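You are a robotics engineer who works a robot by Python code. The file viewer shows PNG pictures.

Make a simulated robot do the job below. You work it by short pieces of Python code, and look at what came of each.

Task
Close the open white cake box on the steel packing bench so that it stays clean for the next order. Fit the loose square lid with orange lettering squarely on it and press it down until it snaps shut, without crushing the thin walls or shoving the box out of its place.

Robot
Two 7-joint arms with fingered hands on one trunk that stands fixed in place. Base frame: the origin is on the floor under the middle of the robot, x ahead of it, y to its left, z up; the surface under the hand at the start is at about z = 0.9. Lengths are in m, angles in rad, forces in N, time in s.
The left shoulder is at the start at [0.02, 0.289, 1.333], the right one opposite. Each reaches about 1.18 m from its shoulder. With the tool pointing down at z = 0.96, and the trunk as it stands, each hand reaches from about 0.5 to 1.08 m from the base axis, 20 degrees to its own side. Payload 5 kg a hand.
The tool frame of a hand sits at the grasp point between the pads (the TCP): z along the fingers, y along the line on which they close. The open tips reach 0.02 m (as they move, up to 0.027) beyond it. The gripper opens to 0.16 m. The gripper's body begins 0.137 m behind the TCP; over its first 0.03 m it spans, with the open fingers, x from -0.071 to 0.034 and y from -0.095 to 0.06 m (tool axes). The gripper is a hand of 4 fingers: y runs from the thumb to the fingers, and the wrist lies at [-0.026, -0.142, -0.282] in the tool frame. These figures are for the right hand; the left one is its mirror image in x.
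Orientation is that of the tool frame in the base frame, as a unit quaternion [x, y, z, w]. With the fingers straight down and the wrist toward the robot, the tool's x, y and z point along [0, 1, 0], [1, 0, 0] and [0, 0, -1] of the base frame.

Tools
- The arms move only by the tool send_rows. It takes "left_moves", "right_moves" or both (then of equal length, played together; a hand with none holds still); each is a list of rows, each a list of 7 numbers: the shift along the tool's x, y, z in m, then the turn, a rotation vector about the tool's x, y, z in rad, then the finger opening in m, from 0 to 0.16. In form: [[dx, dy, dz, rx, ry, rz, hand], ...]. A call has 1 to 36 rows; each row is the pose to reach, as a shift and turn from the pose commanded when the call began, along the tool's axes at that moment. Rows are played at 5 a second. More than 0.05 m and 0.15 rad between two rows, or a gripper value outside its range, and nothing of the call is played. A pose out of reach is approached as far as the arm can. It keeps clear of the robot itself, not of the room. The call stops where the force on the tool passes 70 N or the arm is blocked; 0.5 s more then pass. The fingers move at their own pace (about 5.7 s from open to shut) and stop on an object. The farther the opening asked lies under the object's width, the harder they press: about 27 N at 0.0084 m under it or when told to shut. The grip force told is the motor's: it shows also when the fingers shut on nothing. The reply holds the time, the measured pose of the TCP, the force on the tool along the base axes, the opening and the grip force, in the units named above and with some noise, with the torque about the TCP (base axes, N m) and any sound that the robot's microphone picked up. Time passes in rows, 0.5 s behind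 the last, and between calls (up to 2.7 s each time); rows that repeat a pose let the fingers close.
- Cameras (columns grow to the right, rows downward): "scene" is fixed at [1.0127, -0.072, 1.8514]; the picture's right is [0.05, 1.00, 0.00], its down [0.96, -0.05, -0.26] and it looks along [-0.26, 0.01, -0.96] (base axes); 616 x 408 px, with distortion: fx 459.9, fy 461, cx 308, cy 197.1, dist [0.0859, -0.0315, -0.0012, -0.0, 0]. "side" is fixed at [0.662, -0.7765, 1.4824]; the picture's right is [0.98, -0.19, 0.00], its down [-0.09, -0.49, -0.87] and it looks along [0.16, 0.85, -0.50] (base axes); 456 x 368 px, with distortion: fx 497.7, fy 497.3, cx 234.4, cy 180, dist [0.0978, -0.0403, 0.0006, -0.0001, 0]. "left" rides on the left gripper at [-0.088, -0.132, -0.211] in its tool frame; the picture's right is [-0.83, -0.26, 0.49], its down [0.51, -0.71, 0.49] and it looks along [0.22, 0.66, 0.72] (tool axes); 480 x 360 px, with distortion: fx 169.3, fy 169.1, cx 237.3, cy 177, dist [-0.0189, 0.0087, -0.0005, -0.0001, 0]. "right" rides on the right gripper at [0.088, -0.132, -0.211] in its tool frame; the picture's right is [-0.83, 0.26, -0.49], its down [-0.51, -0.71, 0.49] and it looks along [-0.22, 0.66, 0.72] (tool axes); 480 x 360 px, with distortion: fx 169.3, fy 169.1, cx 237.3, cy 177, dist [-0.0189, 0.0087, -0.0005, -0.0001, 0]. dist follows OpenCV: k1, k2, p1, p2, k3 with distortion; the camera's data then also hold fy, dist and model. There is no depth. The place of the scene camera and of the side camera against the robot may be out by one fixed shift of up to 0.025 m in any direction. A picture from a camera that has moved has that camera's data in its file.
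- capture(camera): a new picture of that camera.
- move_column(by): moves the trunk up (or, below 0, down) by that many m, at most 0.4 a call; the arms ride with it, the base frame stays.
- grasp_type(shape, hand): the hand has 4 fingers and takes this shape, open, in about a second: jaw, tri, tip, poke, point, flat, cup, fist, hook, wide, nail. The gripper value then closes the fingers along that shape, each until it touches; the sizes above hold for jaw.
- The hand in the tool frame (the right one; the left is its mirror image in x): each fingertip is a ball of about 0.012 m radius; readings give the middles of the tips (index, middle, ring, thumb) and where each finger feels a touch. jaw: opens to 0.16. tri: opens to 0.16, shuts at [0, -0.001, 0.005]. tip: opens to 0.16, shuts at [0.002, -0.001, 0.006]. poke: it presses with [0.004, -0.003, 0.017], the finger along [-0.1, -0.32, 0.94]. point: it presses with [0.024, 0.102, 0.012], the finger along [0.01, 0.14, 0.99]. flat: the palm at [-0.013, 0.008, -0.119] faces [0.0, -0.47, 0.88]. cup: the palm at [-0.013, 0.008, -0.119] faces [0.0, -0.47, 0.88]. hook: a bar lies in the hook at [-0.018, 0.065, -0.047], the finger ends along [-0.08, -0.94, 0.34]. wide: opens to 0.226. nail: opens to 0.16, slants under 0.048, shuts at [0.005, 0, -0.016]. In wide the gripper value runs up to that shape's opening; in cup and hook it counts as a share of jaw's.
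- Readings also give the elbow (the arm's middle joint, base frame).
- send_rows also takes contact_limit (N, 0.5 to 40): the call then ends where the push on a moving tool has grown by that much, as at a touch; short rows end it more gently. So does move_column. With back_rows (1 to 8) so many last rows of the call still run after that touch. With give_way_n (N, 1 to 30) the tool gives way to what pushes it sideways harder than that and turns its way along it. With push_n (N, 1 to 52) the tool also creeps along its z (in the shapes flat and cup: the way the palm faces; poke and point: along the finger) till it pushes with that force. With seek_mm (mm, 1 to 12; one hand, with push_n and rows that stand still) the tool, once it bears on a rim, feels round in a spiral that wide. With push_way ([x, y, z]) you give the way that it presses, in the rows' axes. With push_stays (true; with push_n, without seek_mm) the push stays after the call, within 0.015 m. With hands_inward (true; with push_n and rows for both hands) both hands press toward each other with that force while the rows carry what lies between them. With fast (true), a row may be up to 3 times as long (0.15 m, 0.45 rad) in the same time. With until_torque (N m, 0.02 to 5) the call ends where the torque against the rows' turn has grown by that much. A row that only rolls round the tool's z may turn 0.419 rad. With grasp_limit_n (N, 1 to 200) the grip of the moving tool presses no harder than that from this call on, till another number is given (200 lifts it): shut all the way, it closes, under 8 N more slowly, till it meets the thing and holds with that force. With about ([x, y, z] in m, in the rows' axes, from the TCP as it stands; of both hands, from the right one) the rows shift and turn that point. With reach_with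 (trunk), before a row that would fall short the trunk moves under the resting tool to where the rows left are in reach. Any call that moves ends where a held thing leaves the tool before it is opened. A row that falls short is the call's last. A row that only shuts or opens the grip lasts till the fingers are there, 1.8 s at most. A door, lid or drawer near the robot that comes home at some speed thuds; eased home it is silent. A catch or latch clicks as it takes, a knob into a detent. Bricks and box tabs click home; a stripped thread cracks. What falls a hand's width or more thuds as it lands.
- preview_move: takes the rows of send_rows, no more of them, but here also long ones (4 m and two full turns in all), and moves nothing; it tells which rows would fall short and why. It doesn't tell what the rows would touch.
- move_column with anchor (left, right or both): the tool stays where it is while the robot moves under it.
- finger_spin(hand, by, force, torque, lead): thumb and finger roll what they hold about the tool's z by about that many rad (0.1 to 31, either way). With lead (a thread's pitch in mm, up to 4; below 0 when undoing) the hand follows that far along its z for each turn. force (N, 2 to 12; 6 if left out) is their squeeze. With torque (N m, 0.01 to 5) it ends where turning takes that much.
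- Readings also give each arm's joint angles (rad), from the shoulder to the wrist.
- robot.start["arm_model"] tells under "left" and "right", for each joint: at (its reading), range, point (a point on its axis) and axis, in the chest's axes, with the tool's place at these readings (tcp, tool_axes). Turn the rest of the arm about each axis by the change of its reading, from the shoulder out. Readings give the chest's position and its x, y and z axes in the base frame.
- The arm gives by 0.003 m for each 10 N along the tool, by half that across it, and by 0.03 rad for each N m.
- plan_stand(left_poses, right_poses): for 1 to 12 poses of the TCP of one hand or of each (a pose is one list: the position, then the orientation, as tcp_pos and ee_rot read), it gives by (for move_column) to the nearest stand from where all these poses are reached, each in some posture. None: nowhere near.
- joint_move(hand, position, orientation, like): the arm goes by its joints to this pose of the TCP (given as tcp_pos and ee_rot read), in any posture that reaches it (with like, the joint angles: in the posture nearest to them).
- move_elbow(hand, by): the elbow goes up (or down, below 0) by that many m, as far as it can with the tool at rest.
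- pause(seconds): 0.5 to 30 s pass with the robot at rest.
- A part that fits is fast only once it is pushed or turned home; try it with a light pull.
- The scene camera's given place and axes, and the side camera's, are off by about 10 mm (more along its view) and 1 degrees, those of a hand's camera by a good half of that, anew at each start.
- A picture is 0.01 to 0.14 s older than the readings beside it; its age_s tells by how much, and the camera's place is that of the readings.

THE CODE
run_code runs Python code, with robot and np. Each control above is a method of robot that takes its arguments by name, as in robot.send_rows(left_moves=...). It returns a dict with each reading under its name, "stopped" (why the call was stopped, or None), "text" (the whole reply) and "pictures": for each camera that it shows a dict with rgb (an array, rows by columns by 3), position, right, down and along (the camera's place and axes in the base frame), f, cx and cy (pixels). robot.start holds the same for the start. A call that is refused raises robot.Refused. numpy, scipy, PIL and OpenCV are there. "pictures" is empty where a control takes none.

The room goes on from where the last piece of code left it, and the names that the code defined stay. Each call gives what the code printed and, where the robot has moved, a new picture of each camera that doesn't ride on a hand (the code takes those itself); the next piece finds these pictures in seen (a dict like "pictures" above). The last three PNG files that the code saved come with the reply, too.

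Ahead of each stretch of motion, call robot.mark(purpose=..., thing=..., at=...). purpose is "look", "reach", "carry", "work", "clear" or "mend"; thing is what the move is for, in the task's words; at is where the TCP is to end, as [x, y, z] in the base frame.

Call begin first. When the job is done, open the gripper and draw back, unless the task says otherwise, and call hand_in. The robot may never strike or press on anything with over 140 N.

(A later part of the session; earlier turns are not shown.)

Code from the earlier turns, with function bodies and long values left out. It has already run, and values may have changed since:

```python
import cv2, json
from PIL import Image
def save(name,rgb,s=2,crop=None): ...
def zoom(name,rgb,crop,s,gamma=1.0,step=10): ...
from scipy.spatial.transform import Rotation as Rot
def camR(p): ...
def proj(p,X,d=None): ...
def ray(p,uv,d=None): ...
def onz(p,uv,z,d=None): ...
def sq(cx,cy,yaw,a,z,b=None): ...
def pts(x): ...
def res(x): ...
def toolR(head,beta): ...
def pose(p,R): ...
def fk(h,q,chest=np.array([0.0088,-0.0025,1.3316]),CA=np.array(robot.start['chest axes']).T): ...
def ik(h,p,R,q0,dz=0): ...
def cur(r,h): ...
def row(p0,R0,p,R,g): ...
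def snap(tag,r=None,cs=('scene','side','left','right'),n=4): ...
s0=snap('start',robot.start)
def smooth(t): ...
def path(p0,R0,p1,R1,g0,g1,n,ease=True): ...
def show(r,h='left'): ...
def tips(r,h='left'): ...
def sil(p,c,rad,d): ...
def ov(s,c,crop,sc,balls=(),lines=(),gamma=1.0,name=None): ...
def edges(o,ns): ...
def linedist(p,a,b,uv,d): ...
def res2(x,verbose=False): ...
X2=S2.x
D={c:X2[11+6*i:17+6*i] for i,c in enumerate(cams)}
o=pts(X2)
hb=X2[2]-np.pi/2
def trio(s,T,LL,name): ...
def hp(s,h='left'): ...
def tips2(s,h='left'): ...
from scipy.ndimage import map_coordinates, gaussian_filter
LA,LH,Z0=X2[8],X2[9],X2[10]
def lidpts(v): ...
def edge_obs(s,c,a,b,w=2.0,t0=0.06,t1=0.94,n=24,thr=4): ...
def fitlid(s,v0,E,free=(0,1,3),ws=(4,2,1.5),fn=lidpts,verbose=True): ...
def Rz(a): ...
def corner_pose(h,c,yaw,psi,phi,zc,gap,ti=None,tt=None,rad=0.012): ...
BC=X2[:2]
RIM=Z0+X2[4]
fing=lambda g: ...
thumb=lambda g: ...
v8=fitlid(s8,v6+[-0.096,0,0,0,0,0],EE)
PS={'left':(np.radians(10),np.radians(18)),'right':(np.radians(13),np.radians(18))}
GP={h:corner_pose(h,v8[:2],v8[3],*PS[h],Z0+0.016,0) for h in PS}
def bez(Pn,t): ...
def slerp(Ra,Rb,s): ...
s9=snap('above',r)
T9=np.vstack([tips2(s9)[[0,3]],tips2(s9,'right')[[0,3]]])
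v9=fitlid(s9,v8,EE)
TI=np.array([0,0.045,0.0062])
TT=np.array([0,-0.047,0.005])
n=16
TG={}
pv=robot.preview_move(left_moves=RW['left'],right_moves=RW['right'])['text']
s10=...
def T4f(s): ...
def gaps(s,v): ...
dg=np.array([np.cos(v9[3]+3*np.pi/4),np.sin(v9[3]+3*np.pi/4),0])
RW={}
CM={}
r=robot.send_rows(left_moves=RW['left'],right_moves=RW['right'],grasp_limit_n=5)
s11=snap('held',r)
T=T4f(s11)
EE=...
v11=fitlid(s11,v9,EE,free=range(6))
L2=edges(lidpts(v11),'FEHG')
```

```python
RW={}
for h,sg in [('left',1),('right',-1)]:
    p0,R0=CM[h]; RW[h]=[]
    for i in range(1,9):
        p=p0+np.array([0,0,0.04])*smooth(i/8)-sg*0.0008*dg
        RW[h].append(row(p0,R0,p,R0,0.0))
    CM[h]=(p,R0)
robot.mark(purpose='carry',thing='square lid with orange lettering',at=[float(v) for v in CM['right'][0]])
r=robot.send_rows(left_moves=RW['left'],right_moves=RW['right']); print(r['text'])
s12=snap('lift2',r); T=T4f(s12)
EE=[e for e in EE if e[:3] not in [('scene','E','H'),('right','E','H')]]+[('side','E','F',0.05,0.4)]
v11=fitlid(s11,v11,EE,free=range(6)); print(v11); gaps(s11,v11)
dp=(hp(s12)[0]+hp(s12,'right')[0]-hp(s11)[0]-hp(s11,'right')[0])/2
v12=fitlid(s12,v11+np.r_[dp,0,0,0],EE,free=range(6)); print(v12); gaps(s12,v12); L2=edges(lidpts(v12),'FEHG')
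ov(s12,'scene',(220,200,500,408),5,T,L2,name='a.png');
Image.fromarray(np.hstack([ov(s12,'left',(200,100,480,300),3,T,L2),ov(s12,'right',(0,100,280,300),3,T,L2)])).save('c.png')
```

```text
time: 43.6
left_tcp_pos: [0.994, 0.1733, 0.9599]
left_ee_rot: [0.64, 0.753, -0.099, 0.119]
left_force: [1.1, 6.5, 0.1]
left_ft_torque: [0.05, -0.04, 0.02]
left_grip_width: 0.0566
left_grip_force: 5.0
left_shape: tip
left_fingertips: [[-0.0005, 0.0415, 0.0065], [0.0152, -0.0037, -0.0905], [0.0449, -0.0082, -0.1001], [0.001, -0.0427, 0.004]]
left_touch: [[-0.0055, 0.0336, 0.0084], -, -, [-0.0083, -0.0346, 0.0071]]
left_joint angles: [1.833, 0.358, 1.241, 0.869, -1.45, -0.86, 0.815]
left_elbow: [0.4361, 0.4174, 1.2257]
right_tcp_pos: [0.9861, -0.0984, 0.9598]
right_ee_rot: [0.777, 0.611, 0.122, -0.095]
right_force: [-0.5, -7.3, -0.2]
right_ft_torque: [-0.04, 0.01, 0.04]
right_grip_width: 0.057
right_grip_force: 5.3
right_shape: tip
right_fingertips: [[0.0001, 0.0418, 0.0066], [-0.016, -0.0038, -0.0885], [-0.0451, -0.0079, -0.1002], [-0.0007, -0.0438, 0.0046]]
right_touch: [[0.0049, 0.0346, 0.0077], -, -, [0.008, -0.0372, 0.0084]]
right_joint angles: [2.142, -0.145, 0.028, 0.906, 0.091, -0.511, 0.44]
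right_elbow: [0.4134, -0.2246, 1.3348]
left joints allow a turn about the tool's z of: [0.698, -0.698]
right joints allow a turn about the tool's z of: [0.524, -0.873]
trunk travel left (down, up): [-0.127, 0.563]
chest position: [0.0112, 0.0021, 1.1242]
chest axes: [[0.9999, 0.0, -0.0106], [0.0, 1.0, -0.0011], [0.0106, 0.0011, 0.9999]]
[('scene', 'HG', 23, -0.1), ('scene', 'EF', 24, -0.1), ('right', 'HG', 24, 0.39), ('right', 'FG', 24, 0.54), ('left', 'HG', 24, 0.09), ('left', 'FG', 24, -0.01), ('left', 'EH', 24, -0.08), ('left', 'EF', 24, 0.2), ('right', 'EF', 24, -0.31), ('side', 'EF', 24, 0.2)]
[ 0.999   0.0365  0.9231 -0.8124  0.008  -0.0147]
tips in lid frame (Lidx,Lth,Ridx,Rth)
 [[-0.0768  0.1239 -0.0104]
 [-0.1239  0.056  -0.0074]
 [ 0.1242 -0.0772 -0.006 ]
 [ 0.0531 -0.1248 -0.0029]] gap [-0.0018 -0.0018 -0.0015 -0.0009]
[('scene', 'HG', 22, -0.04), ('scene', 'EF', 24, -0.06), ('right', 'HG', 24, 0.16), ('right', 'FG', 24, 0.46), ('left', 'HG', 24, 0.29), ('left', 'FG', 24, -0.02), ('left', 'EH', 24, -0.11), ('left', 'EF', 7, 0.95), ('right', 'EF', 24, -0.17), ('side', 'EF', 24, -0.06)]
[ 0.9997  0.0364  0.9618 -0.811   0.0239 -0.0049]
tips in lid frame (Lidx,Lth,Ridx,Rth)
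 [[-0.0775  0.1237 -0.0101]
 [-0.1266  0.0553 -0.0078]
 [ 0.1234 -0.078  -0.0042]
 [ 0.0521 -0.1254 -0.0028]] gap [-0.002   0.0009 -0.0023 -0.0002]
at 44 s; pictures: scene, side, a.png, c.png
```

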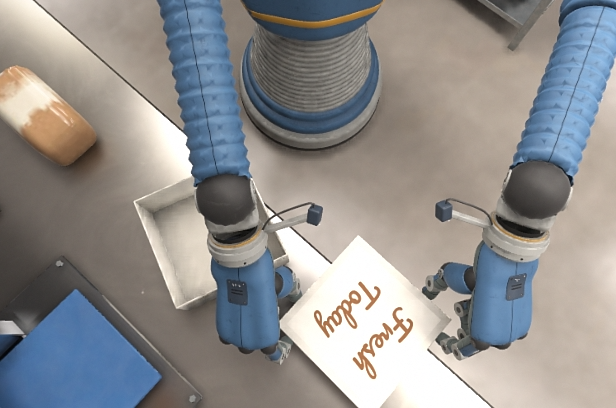

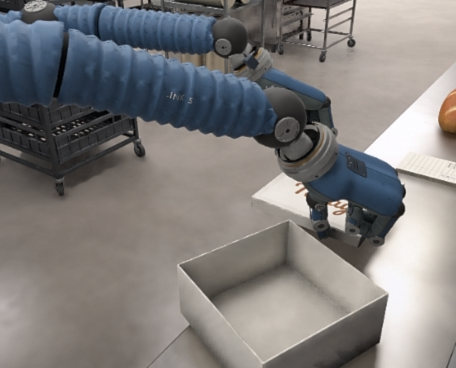

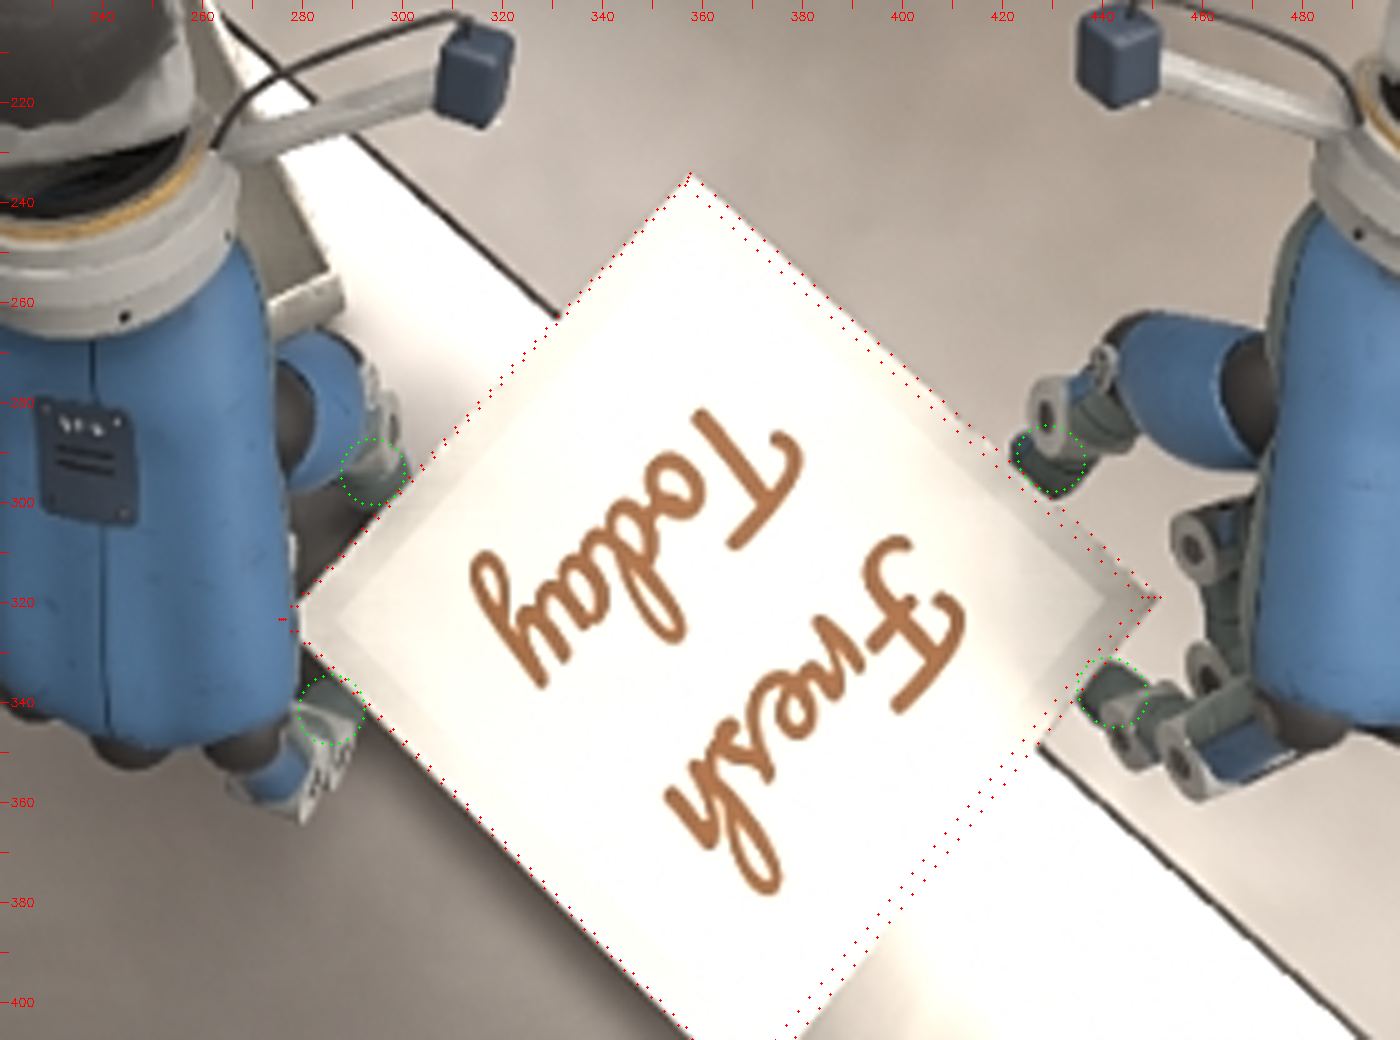

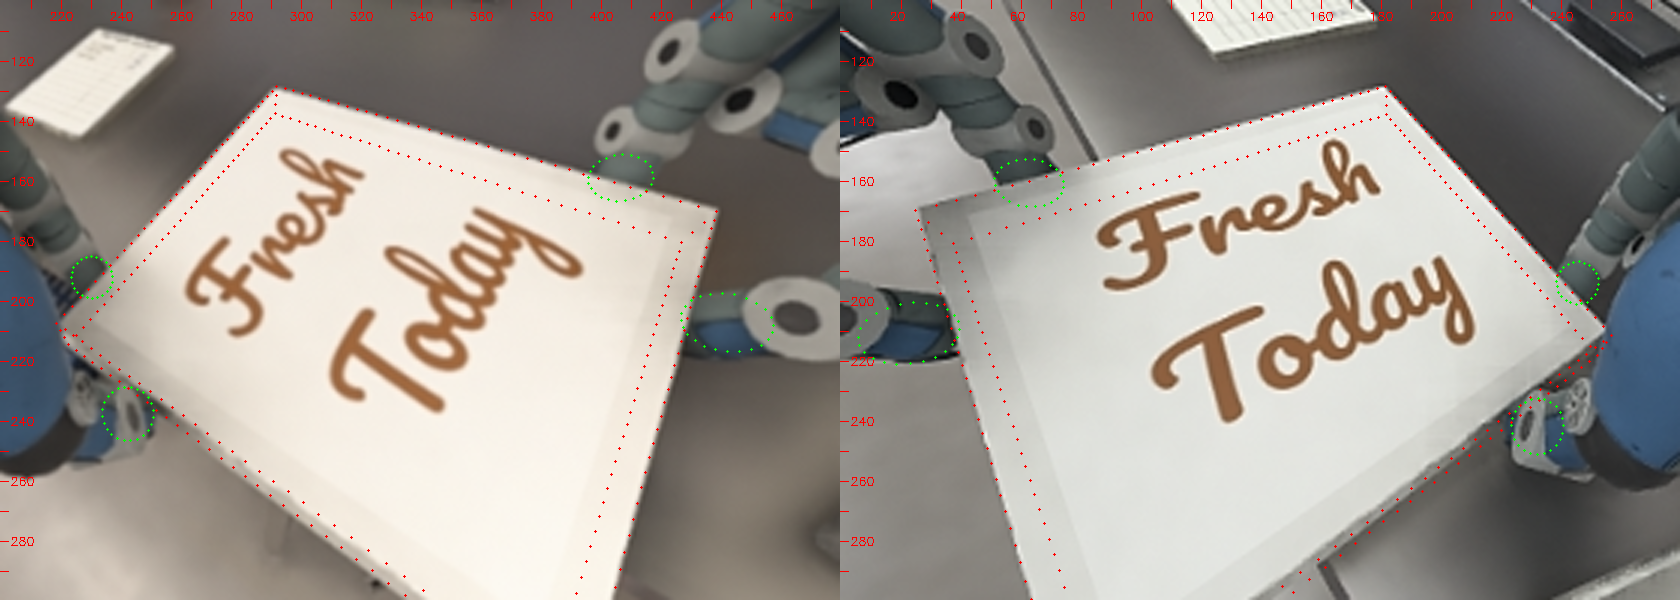

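```python
def rigid_rows(c0,cs,Rs,gs=None,ins=0.0):
    RW={};NC={}
    for h in CM:
        p0,R0=CM[h]; RW[h]=[]
        for i,(c,Q) in enumerate(zip(cs,Rs)):
            d=p0-c0; u=np.r_[d[:2],0]/np.linalg.norm(d[:2])
            p=c+Q@(d-u*ins*(i+1)/len(cs)); R=Q@R0; RW[h].append(row(p0,R0,p,R,0.0 if gs is None else gs[i]))
        NC[h]=(p,R)
    return RW,NC
c0=np.array([0.9995,0.0364,0.9625]); c1=np.array([BC[0],BC[1],RIM+LH+0.014]); dy=hb-(-0.811); n=28
Pn=[c0,c0+[0,0,0.10],c0+[-0.02,-0.03,0.10],c1+[0.04,0.06,0.02],c1+[0,0,0.02],c1]
ss=[0.6*smooth(i/n)+0.4*i/n for i in range(1,n+1)]
cs=[bez(Pn,s) for s in ss]; Rs=[Rz(dy*np.linalg.norm((c-c0)[:2])/np.linalg.norm((c1-c0)[:2])) for c in cs]
for c in cs[::2]: print(c,round(np.linalg.norm((c-c0)[:2]),3),'bottom over rim',round(c[2]-LH-RIM,3))
RW,NC=rigid_rows(c0,cs,Rs)
pv=robot.preview_move(left_moves=RW['left'],right_moves=RW['right'])['text']; print(pv)
if pv.startswith('every'):
    robot.mark(purpose='carry',thing='square lid with orange lettering',at=[float(v) for v in NC['right'][0]])
    r=robot.send_rows(left_moves=RW['left'],right_moves=RW['right']); print(r['text']); CM=NC
    s13=snap('over',r,n=8); T=T4f(s13)
    v13=np.r_[c1,hb,0,0]; L2=edges(lidpts(v13),'FEHG')
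    ov(s13,'scene',(100,110,330,340),5,T,L2,name='a.png');ov(s13,'side',(140,150,420,368),5,T,L2,name='b.png');
    Image.fromarray(np.hstack([ov(s13,'left',(200,100,480,360),3,T,L2),ov(s13,'right',(0,100,280,360),3,T,L2)])).save('c.png')
```

```text
[0.9994 0.0363 0.9705] 0.0 bottom over rim -0.049
[0.9986 0.035  0.9899] 0.002 bottom over rim -0.03
[0.9953 0.0301 1.0102] 0.008 bottom over rim -0.009
[0.9877 0.0187 1.0279] 0.021 bottom over rim 0.008
[ 0.9741 -0.0018  1.0412] 0.046 bottom over rim 0.022
[ 0.954  -0.0322  1.0495] 0.082 bottom over rim 0.03
[ 0.9284 -0.0707  1.0535] 0.129 bottom over rim 0.034
[ 0.9003 -0.1131  1.0543] 0.179 bottom over rim 0.035
[ 0.8732 -0.154   1.053 ] 0.229 bottom over rim 0.034
[ 0.8503 -0.1885  1.0505] 0.27 bottom over rim 0.031
[ 0.8336 -0.2136  1.0471] 0.3 bottom over rim 0.028
[ 0.8235 -0.2289  1.0432] 0.318 bottom over rim 0.024
[ 0.8186 -0.2362  1.039 ] 0.327 bottom over rim 0.02
[ 0.8171 -0.2385  1.0351] 0.33 bottom over rim 0.016
every row is in reach
left fingertips at the last pose, as now bent (base frame): [[0.898, -0.123, 1.024], [0.862, -0.07, 1.111], [0.864, -0.039, 1.112], [0.816, -0.104, 1.026]]
right fingertips at the last pose, as now bent (base frame): [[0.794, -0.38, 1.025], [0.73, -0.391, 1.111], [0.709, -0.414, 1.112], [0.722, -0.332, 1.026]]
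time: 49.7
left_tcp_pos: [0.8591, -0.1101, 1.0307]
left_ee_rot: [0.765, 0.625, -0.119, 0.1]
left_force: [3.3, 7.7, 0.0]
left_ft_torque: [0.01, -0.03, -0.01]
left_grip_width: 0.0566
left_grip_force: 5.0
left_shape: tip
left_fingertips: [[-0.0005, 0.0415, 0.0065], [0.0152, -0.0037, -0.0905], [0.0449, -0.0082, -0.1001], [0.001, -0.0427, 0.004]]
left_touch: [[-0.0048, 0.0331, 0.0082], -, -, [-0.0085, -0.0348, 0.0071]]
left_joint angles: [1.939, 0.154, 1.319, 1.072, -1.407, -0.902, 0.862]
left_elbow: [0.4382, 0.3276, 1.2761]
right_tcp_pos: [0.7555, -0.3625, 1.0317]
right_ee_rot: [0.875, 0.459, 0.138, -0.071]
right_force: [-3.0, -7.1, 0.2]
right_ft_torque: [0.0, 0.03, 0.04]
right_grip_width: 0.0567
right_grip_force: 5.0
right_shape: tip
right_fingertips: [[0.0001, 0.0418, 0.0066], [-0.016, -0.0038, -0.0885], [-0.0451, -0.0079, -0.1002], [-0.0012, -0.0427, 0.0047]]
right_touch: [[0.005, 0.0338, 0.0082], -, -, [0.0082, -0.037, 0.0075]]
right_joint angles: [2.744, 0.002, -0.183, 1.841, 0.099, -0.192, 0.473]
right_elbow: [0.2242, -0.3001, 1.5224]
left joints allow a turn about the tool's z of: [1.047, -0.873]
right joints allow a turn about the tool's z of: [2.269, -2.967]
trunk travel left (down, up): [-0.127, 0.563]
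chest position: [0.0097, -0.0025, 1.1236]
chest axes: [[1.0, 0.0, -0.0085], [0.0, 1.0, 0.0016], [0.0085, -0.0016, 1.0]]
at 50 s; pictures: scene, side, a.png, b.png, c.png
```

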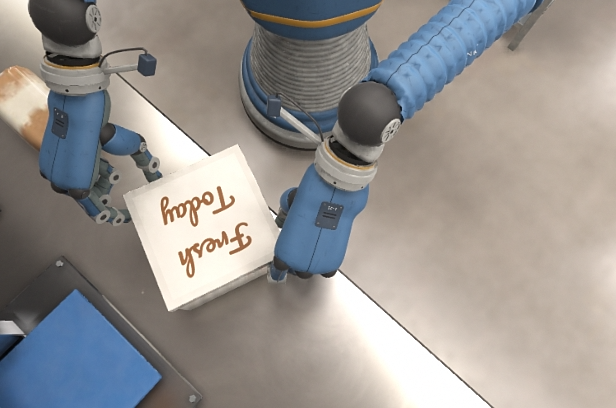

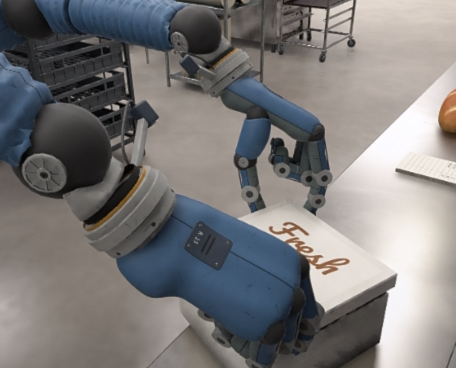

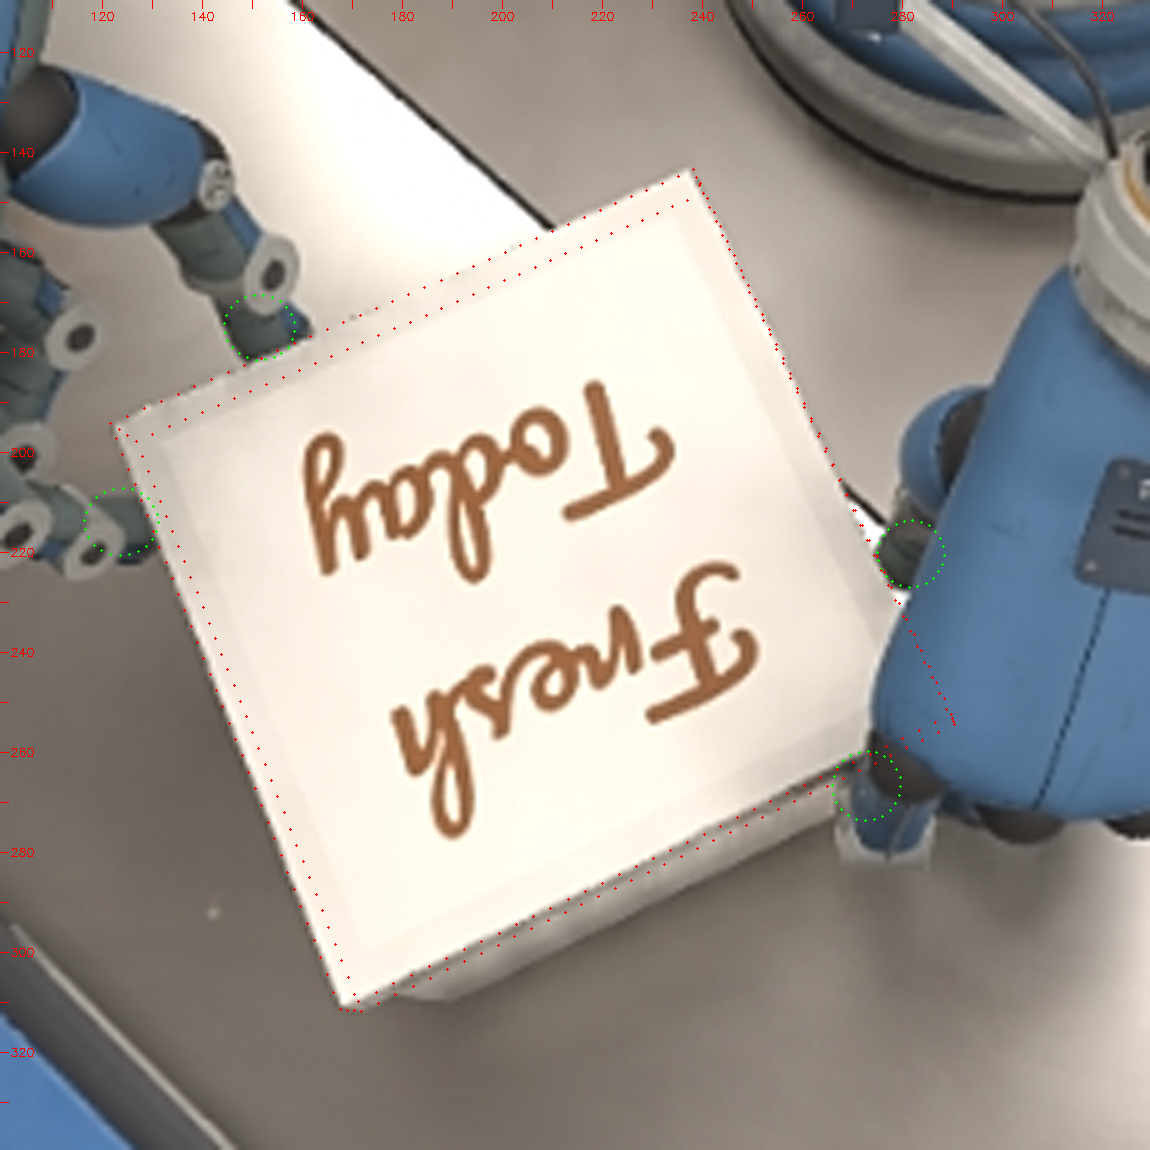

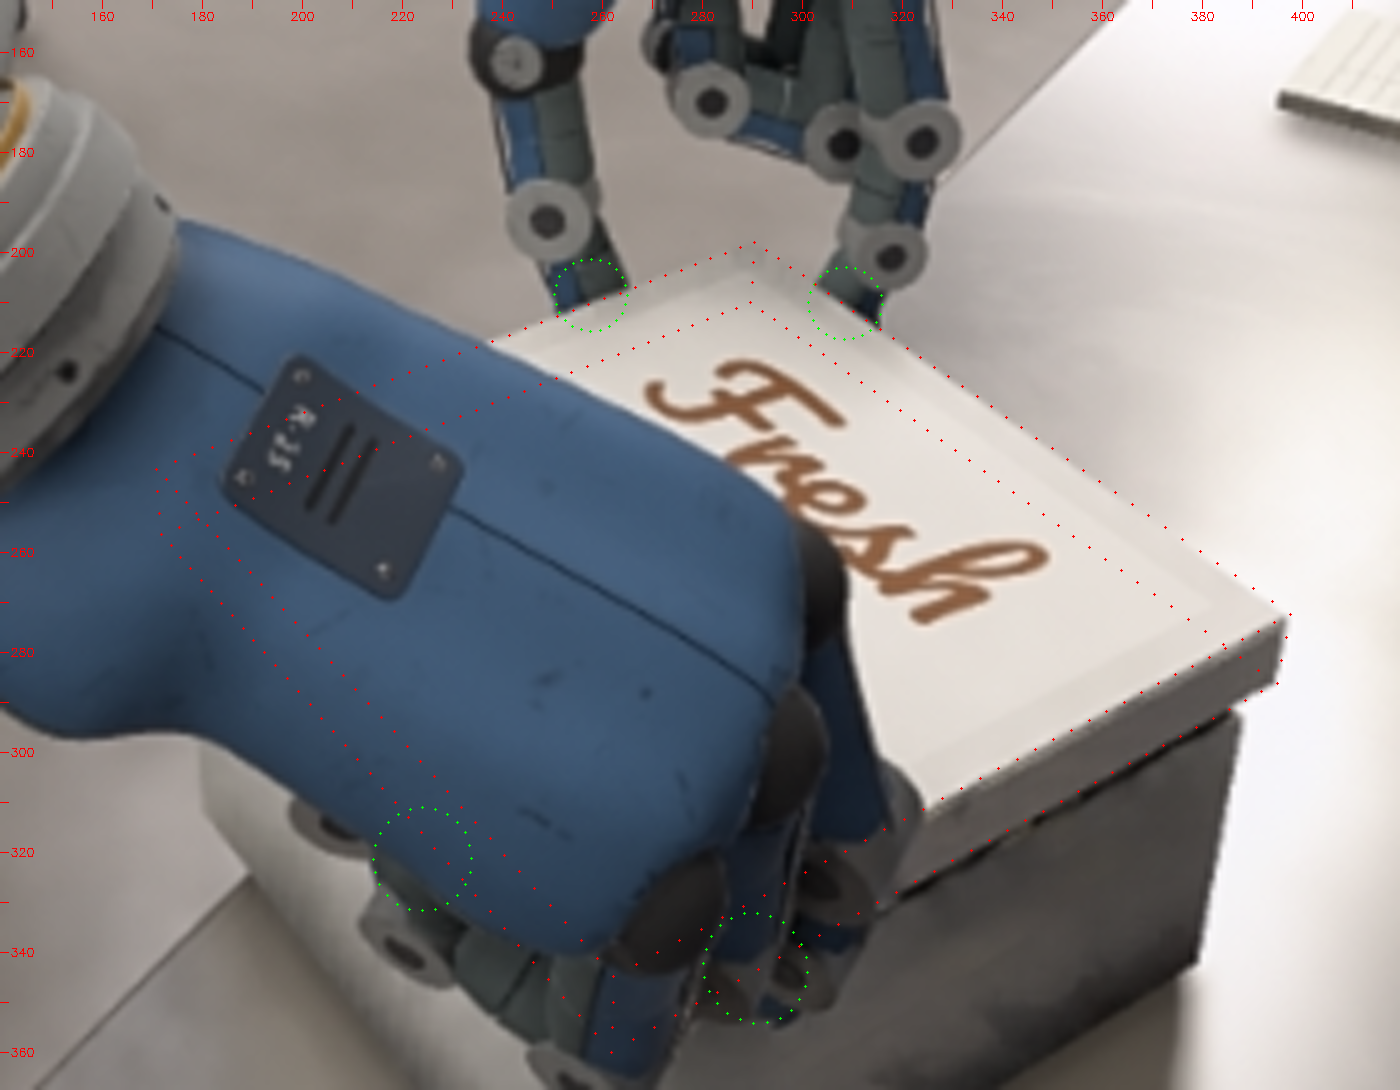

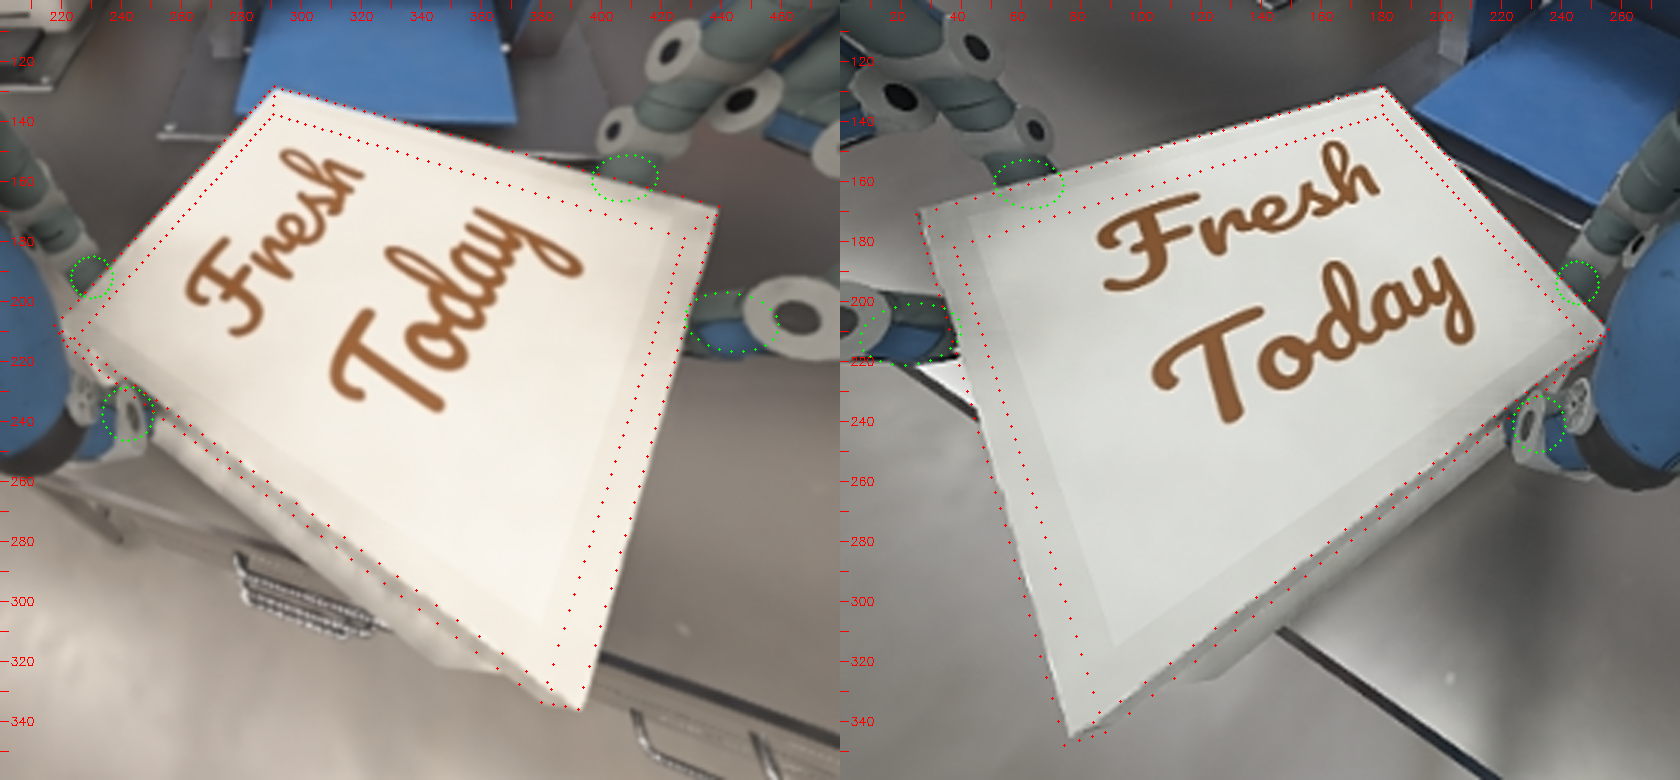

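```python
def lidpts7(v):
    R=Rot.from_rotvec([v[4],v[5],0]).as_matrix()@Rz(v[3]); o={}
    for n,p,q in zip('FEHG',sq(0,0,0,v[6],0),sq(0,0,0,v[6],-v[7])): o[n]=v[:3]+R@p; o[n+'b']=v[:3]+R@q
    return o
EL=[('scene','E','H',0.05,0.95),('scene','H','G',0.05,0.95),('scene','E','F',0.05,0.55),('scene','F','G',0.25,0.95),('side','H','G',0.5,0.97),('side','E','F',0.58,0.9),('side','F','G',0.12,0.45)]
for free in [(0,1,2,3,4,5),(0,1,2,3,4,5,6),(0,1,2,3,6)]:
    vl=fitlid(s13,np.r_[v13,LA,LH],EL,free=free,ws=(2,1.5,1.2),fn=lidpts7); print('lid',vl)
EB=[('scene','E','H'),('scene','H','G'),('scene','E','F',0.05,0.45),('scene','Fb','Gb'),('side','E','F',0.55,0.95),('side','E','F',0.03,0.28),('side','H','G'),('side','F','G',0.55,0.95),('side','G','Gb'),('side','E','Eb')]
for free in [(0,1,2,3,6,7),(0,1,3,6)]:
    vb=fitlid(s0,np.r_[BC,RIM,hb,0,0,X2[3],X2[4]],EB,free=free,ws=(1.2,1.0,0.8),fn=lidpts7); print('box',vb)
# rim ridge
def ridge(s,c,a,b,t0,t1):
    g=gaussian_filter(s[c]['rgbf'].mean(2),0.4); u=np.arange(-4,4.01,0.1); pr=0
    for t in np.linspace(t0,t1,60):
        q=proj(s[c],np.array([a+(b-a)*t,a+(b-a)*(t+0.01),np.r_[BC,a[2]]]),D[c]); tv=q[1]-q[0]; tv/=np.linalg.norm(tv); nv=np.array([-tv[1],tv[0]]); nv*=np.sign(nv@(q[0]-q[2]))
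        xy=q[0]+np.outer(u,nv); pr=pr+map_coordinates(g,[xy[:,1],xy[:,0]],order=1)/60
    return u,pr
W=np.full((600,1200,3),255,np.uint8); ol=lidpts(v13)
for k,((a,b,t0,t1),(la,lb,l0,l1)) in enumerate(zip([('A','B',0.6,0.95),('B','C',0.1,0.9),('C','D',0.1,0.9),('A','D',0.08,0.45)],[('E','H',0.03,0.2),('H','G',0.3,0.9),('G','F',0.1,0.7),('E','F',0.08,0.45)])):
    for j,(s,A,B,x0,x1) in enumerate([(s0,o[a],o[b],t0,t1),(s13,ol[la],ol[lb],l0,l1)]):
        u,pr=ridge(s,'scene',A,B,x0,x1)
        for x in range(-4,5): cv2.line(W,(150+300*k+35*x,300*j),(150+300*k+35*x,300*j+290),(255,0,0) if x==0 else (210,210,210),1)
        cv2.polylines(W,[np.c_[150+300*k+35*u,300*j+290-pr].astype(np.int32)],False,(0,0,0),1)
Image.fromarray(W).save('a.png')
```

```text
[('scene', 'EH', 20, 0.01), ('scene', 'HG', 24, 0.1), ('scene', 'EF', 24, -0.2), ('scene', 'FG', 24, 0.0), ('side', 'HG', 24, 0.1), ('side', 'EF', 24, 0.01), ('side', 'FG', 23, 0.01)]
lid [ 0.8162 -0.239   1.0327 -1.1704  0.0069 -0.0056  0.2274  0.0245]
[('scene', 'EH', 20, -0.02), ('scene', 'HG', 24, -0.0), ('scene', 'EF', 24, 0.0), ('scene', 'FG', 24, 0.1), ('side', 'HG', 24, -0.0), ('side', 'EF', 24, -0.0), ('side', 'FG', 23, -0.01)]
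lid [ 0.8165 -0.239   1.0333 -1.1719  0.0073  0.0007  0.2267  0.0245]
[('scene', 'EH', 19, 0.02), ('scene', 'HG', 24, 0.2), ('scene', 'EF', 24, -0.17), ('scene', 'FG', 24, -0.1), ('side', 'HG', 24, -0.2), ('side', 'EF', 24, 0.19), ('side', 'FG', 23, 0.09)]
lid [ 0.8165 -0.2389  1.0333 -1.1723  0.      0.      0.2271  0.0245]
[('scene', 'EH', 21, -0.01), ('scene', 'HG', 24, 0.0), ('scene', 'FbGb', 24, 0.01), ('side', 'HG', 24, -0.01), ('side', 'FG', 19, -0.05), ('side', 'GGb', 23, 0.06), ('side', 'EEb', 17, 0.1)]
box [ 0.8166 -0.2394  0.9952 -1.1755  0.      0.      0.2176  0.1073]
[('scene', 'EH', 22, -0.01), ('scene', 'HG', 24, -0.27), ('scene', 'EF', 23, 0.09), ('scene', 'FbGb', 23, 0.16), ('side', 'EF', 15, 0.37), ('side', 'EF', 23, 0.15), ('side', 'HG', 24, -0.19), ('side', 'FG', 15, -0.43), ('side', 'GGb', 24, -0.23), ('side', 'EEb', 17, 0.56)]
box [ 0.8167 -0.2382  0.995  -1.1776  0.      0.      0.2189  0.096 ]
at 50 s; pictures: a.png
```

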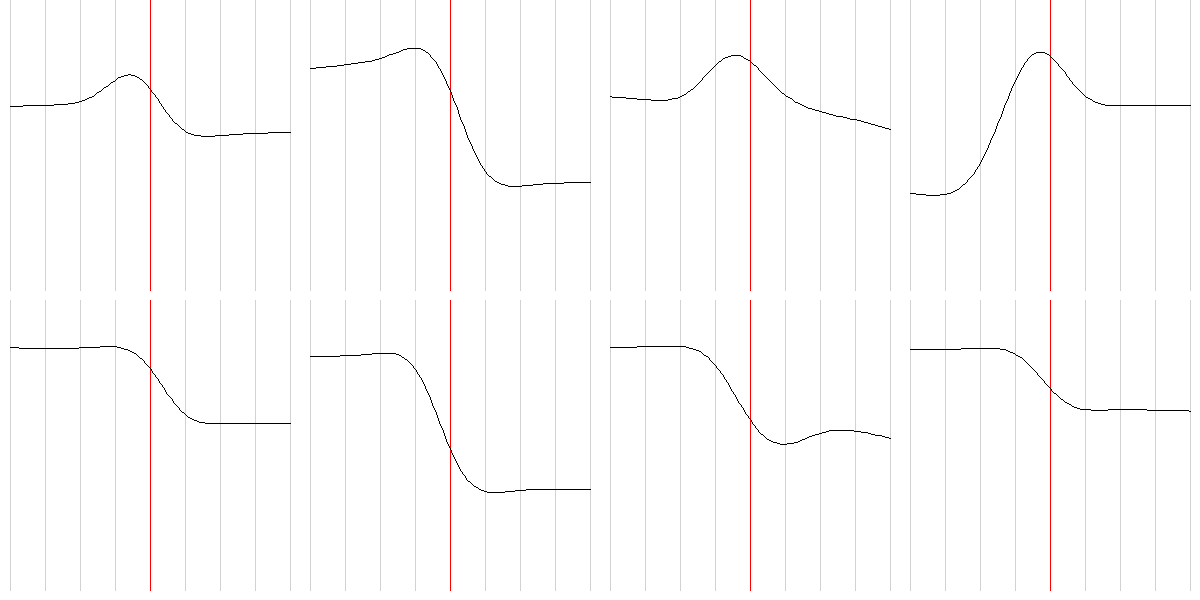

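```python
c0=np.array([0.8165,-0.239,1.0333]); n=16
cs=[c0+np.array([0.0005,0.0003,0])*min(1,i/3)+[0,0,-0.036*i/n] for i in range(1,n+1)]
Rs=[Rot.from_rotvec(np.array([-0.004,0,-0.004])*min(1,i/3)).as_matrix() for i in range(1,n+1)]
RW,NC=rigid_rows(c0,cs,Rs)
robot.mark(purpose='carry',thing='square lid with orange lettering',at=[float(v) for v in NC['right'][0]])
r=robot.send_rows(left_moves=RW['left'],right_moves=RW['right'],contact_limit=2.5); print(r['text'])
s14=snap('set',r,n=8); T=T4f(s14)
dp=(hp(s14)[0]+hp(s14,'right')[0]-hp(s13)[0]-hp(s13,'right')[0])/2; print(dp)
v14=fitlid(s14,np.r_[c0+dp,hb,0,0,0.2268,LH],EL,free=range(6),ws=(3,2,1.5,1.2),fn=lidpts7); print(v14); gaps(s14,v14)
L2=edges(lidpts7(v14),'FEHG')
ov(s14,'scene',(100,110,330,340),5,T,L2,name='a.png');ov(s14,'side',(140,150,420,368),5,T,L2+edges(o,'ABCD'),name='b.png');
```

```text
time: 53.3
left_tcp_pos: [0.8617, -0.1107, 0.9962]
left_ee_rot: [0.765, 0.625, -0.119, 0.101]
left_force: [2.9, 7.1, 0.9]
left_ft_torque: [0.0, -0.01, -0.07]
left_grip_width: 0.0566
left_grip_force: 5.2
left_shape: tip
left_fingertips: [[-0.0005, 0.0415, 0.0065], [0.0152, -0.0037, -0.0905], [0.0449, -0.0082, -0.1001], [0.001, -0.0427, 0.004]]
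left_touch: [[-0.0052, 0.0347, 0.0078], -, -, [-0.0081, -0.0349, 0.0073]]
left_joint angles: [1.904, 0.161, 1.304, 1.096, -1.445, -0.862, 0.888]
left_elbow: [0.4468, 0.3278, 1.2621]
right_tcp_pos: [0.7564, -0.3607, 0.9981]
right_ee_rot: [0.875, 0.459, 0.138, -0.069]
right_force: [-2.7, -8.1, 2.0]
right_ft_torque: [-0.05, 0.0, 0.0]
right_grip_width: 0.0567
right_grip_force: 5.0
right_shape: tip
right_fingertips: [[0.0001, 0.0418, 0.0066], [-0.016, -0.0038, -0.0885], [-0.0451, -0.0079, -0.1002], [-0.0012, -0.0427, 0.0047]]
right_touch: [[0.0045, 0.0343, 0.0078], -, -, [0.0076, -0.037, 0.0084]]
right_joint angles: [2.702, 0.009, -0.176, 1.871, 0.105, -0.117, 0.473]
right_elbow: [0.2389, -0.2982, 1.5139]
left joints allow a turn about the tool's z of: [1.047, -1.047]
right joints allow a turn about the tool's z of: [2.443, -3.142]
trunk travel left (down, up): [-0.127, 0.563]
chest position: [0.0096, -0.0024, 1.1232]
chest axes: [[1.0, 0.0, -0.0084], [0.0, 1.0, 0.0015], [0.0084, -0.0015, 1.0]]
[ 0.0014  0.0004 -0.0351]
[('scene', 'EH', 24, -0.01), ('scene', 'HG', 24, -0.0), ('scene', 'EF', 24, 0.0), ('scene', 'FG', 24, 0.0), ('side', 'HG', 24, 0.0), ('side', 'EF', 24, 0.01), ('side', 'FG', 24, 0.0)]
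[ 0.8179 -0.2385  0.9995 -1.1769 -0.0014 -0.0003  0.2268  0.0245]
tips in lid frame (Lidx,Lth,Ridx,Rth)
 [[-0.0761  0.1228 -0.0092]
 [-0.1249  0.0542 -0.0077]
 [ 0.124  -0.0799 -0.0078]
 [ 0.0539 -0.1271 -0.0068]] gap [-0.0029 -0.0008 -0.0017  0.0014]
at 53 s; pictures: scene, side, a.png, b.png
```

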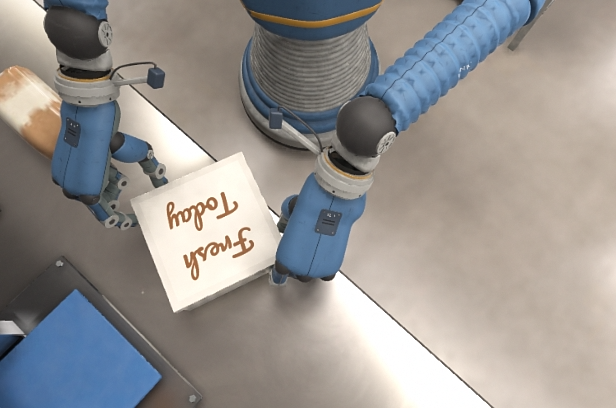

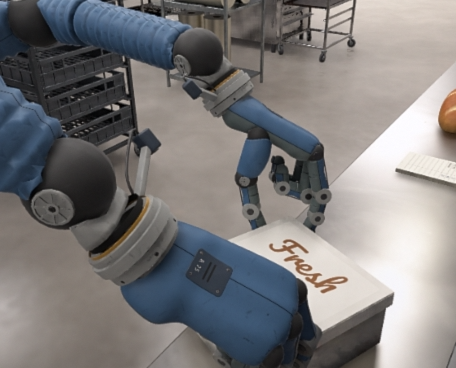

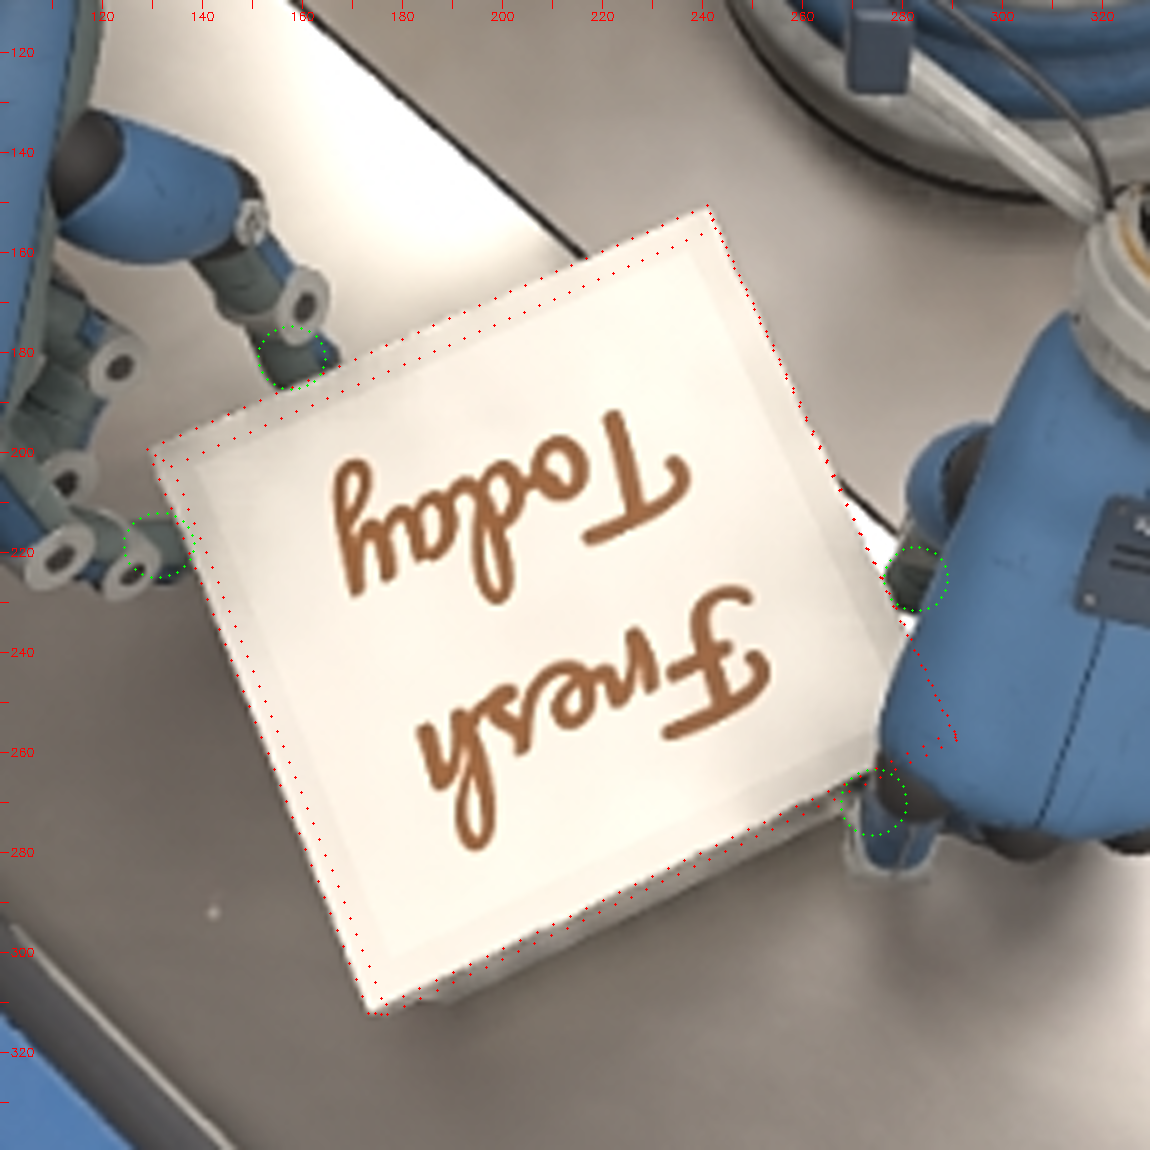

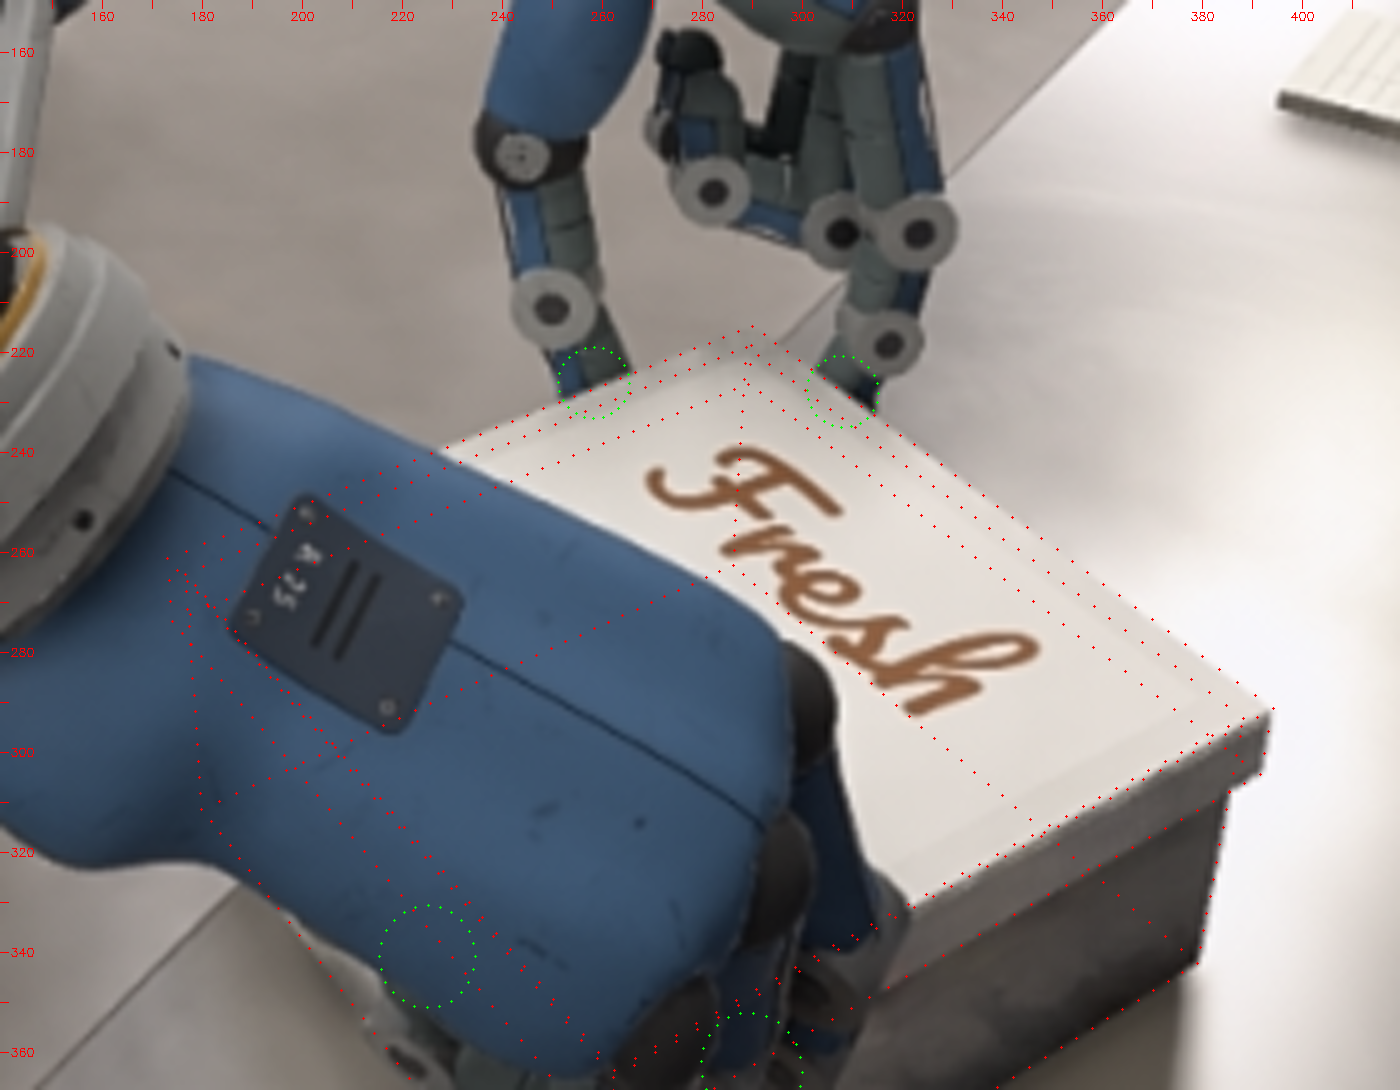

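```python
CM=NC; c0=v14[:3].copy(); n=6
RW,NC=rigid_rows(c0,[c0+[0,0,-0.006*i/n] for i in range(1,n+1)],[np.eye(3)]*n)
robot.mark(purpose='work',thing='square lid with orange lettering',at=[float(v) for v in NC['right'][0]])
r=robot.send_rows(left_moves=RW['left'],right_moves=RW['right'],contact_limit=10); print(r['text'])
s15=snap('press',r,n=8); T=T4f(s15)
v15=fitlid(s15,v14,EL,free=range(6),ws=(2,1.5,1.2),fn=lidpts7); print(v15); gaps(s15,v15)
ov(s15,'side',(140,150,420,368),5,T,edges(o,'ABCD'),name='b.png');
```

```text
time: 55.0
left_tcp_pos: [0.8613, -0.1098, 0.9933]
left_ee_rot: [0.766, 0.623, -0.12, 0.099]
left_force: [1.9, 7.5, 6.3]
left_ft_torque: [-0.01, -0.05, -0.04]
left_grip_width: 0.0571
left_grip_force: 5.3
left_shape: tip
left_fingertips: [[-0.0005, 0.0415, 0.0065], [0.0152, -0.0037, -0.0905], [0.0449, -0.0082, -0.1001], [0.001, -0.0427, 0.004]]
left_touch: [[-0.0055, 0.0339, 0.0082], -, -, [-0.0081, -0.0348, 0.0068]]
left_joint angles: [1.897, 0.159, 1.304, 1.086, -1.435, -0.86, 0.873]
left_elbow: [0.446, 0.3282, 1.2605]
right_tcp_pos: [0.7575, -0.3619, 0.9932]
right_ee_rot: [0.874, 0.46, 0.139, -0.069]
right_force: [-3.4, -7.9, 7.3]
right_ft_torque: [0.04, -0.01, 0.1]
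right_grip_width: 0.0573
right_grip_force: 5.1
right_shape: tip
right_fingertips: [[0.0001, 0.0418, 0.0066], [-0.016, -0.0038, -0.0885], [-0.0451, -0.0079, -0.1002], [-0.0012, -0.0427, 0.0047]]
right_touch: [[0.0048, 0.0339, 0.0072], -, -, [0.0072, -0.037, 0.0075]]
right_joint angles: [2.691, 0.012, -0.176, 1.869, 0.105, -0.106, 0.471]
right_elbow: [0.2468, -0.2986, 1.5134]
left joints allow a turn about the tool's z of: [1.047, -1.047]
right joints allow a turn about the tool's z of: [2.443, -3.142]
trunk travel left (down, up): [-0.127, 0.563]
chest position: [0.0094, -0.0009, 1.1238]
chest axes: [[1.0, 0.0, -0.0074], [0.0, 1.0, 0.0012], [0.0074, -0.0012, 1.0]]
heard: snap
[('scene', 'EH', 24, 0.0), ('scene', 'HG', 24, 0.01), ('scene', 'EF', 24, 0.0), ('scene', 'FG', 24, 0.0), ('side', 'HG', 24, -0.01), ('side', 'EF', 24, 0.01), ('side', 'FG', 24, -0.0)]
[ 0.8179 -0.2385  0.9982 -1.1753 -0.0027 -0.002   0.2268  0.0245]
tips in lid frame (Lidx,Lth,Ridx,Rth)
 [[-0.0751  0.1228 -0.0091]
 [-0.1245  0.0546 -0.0072]
 [ 0.1246 -0.08   -0.0102]
 [ 0.0545 -0.1272 -0.009 ]] gap [-0.0029 -0.0012 -0.0011  0.0015]
at 55 s; pictures: scene, side, b.png
```

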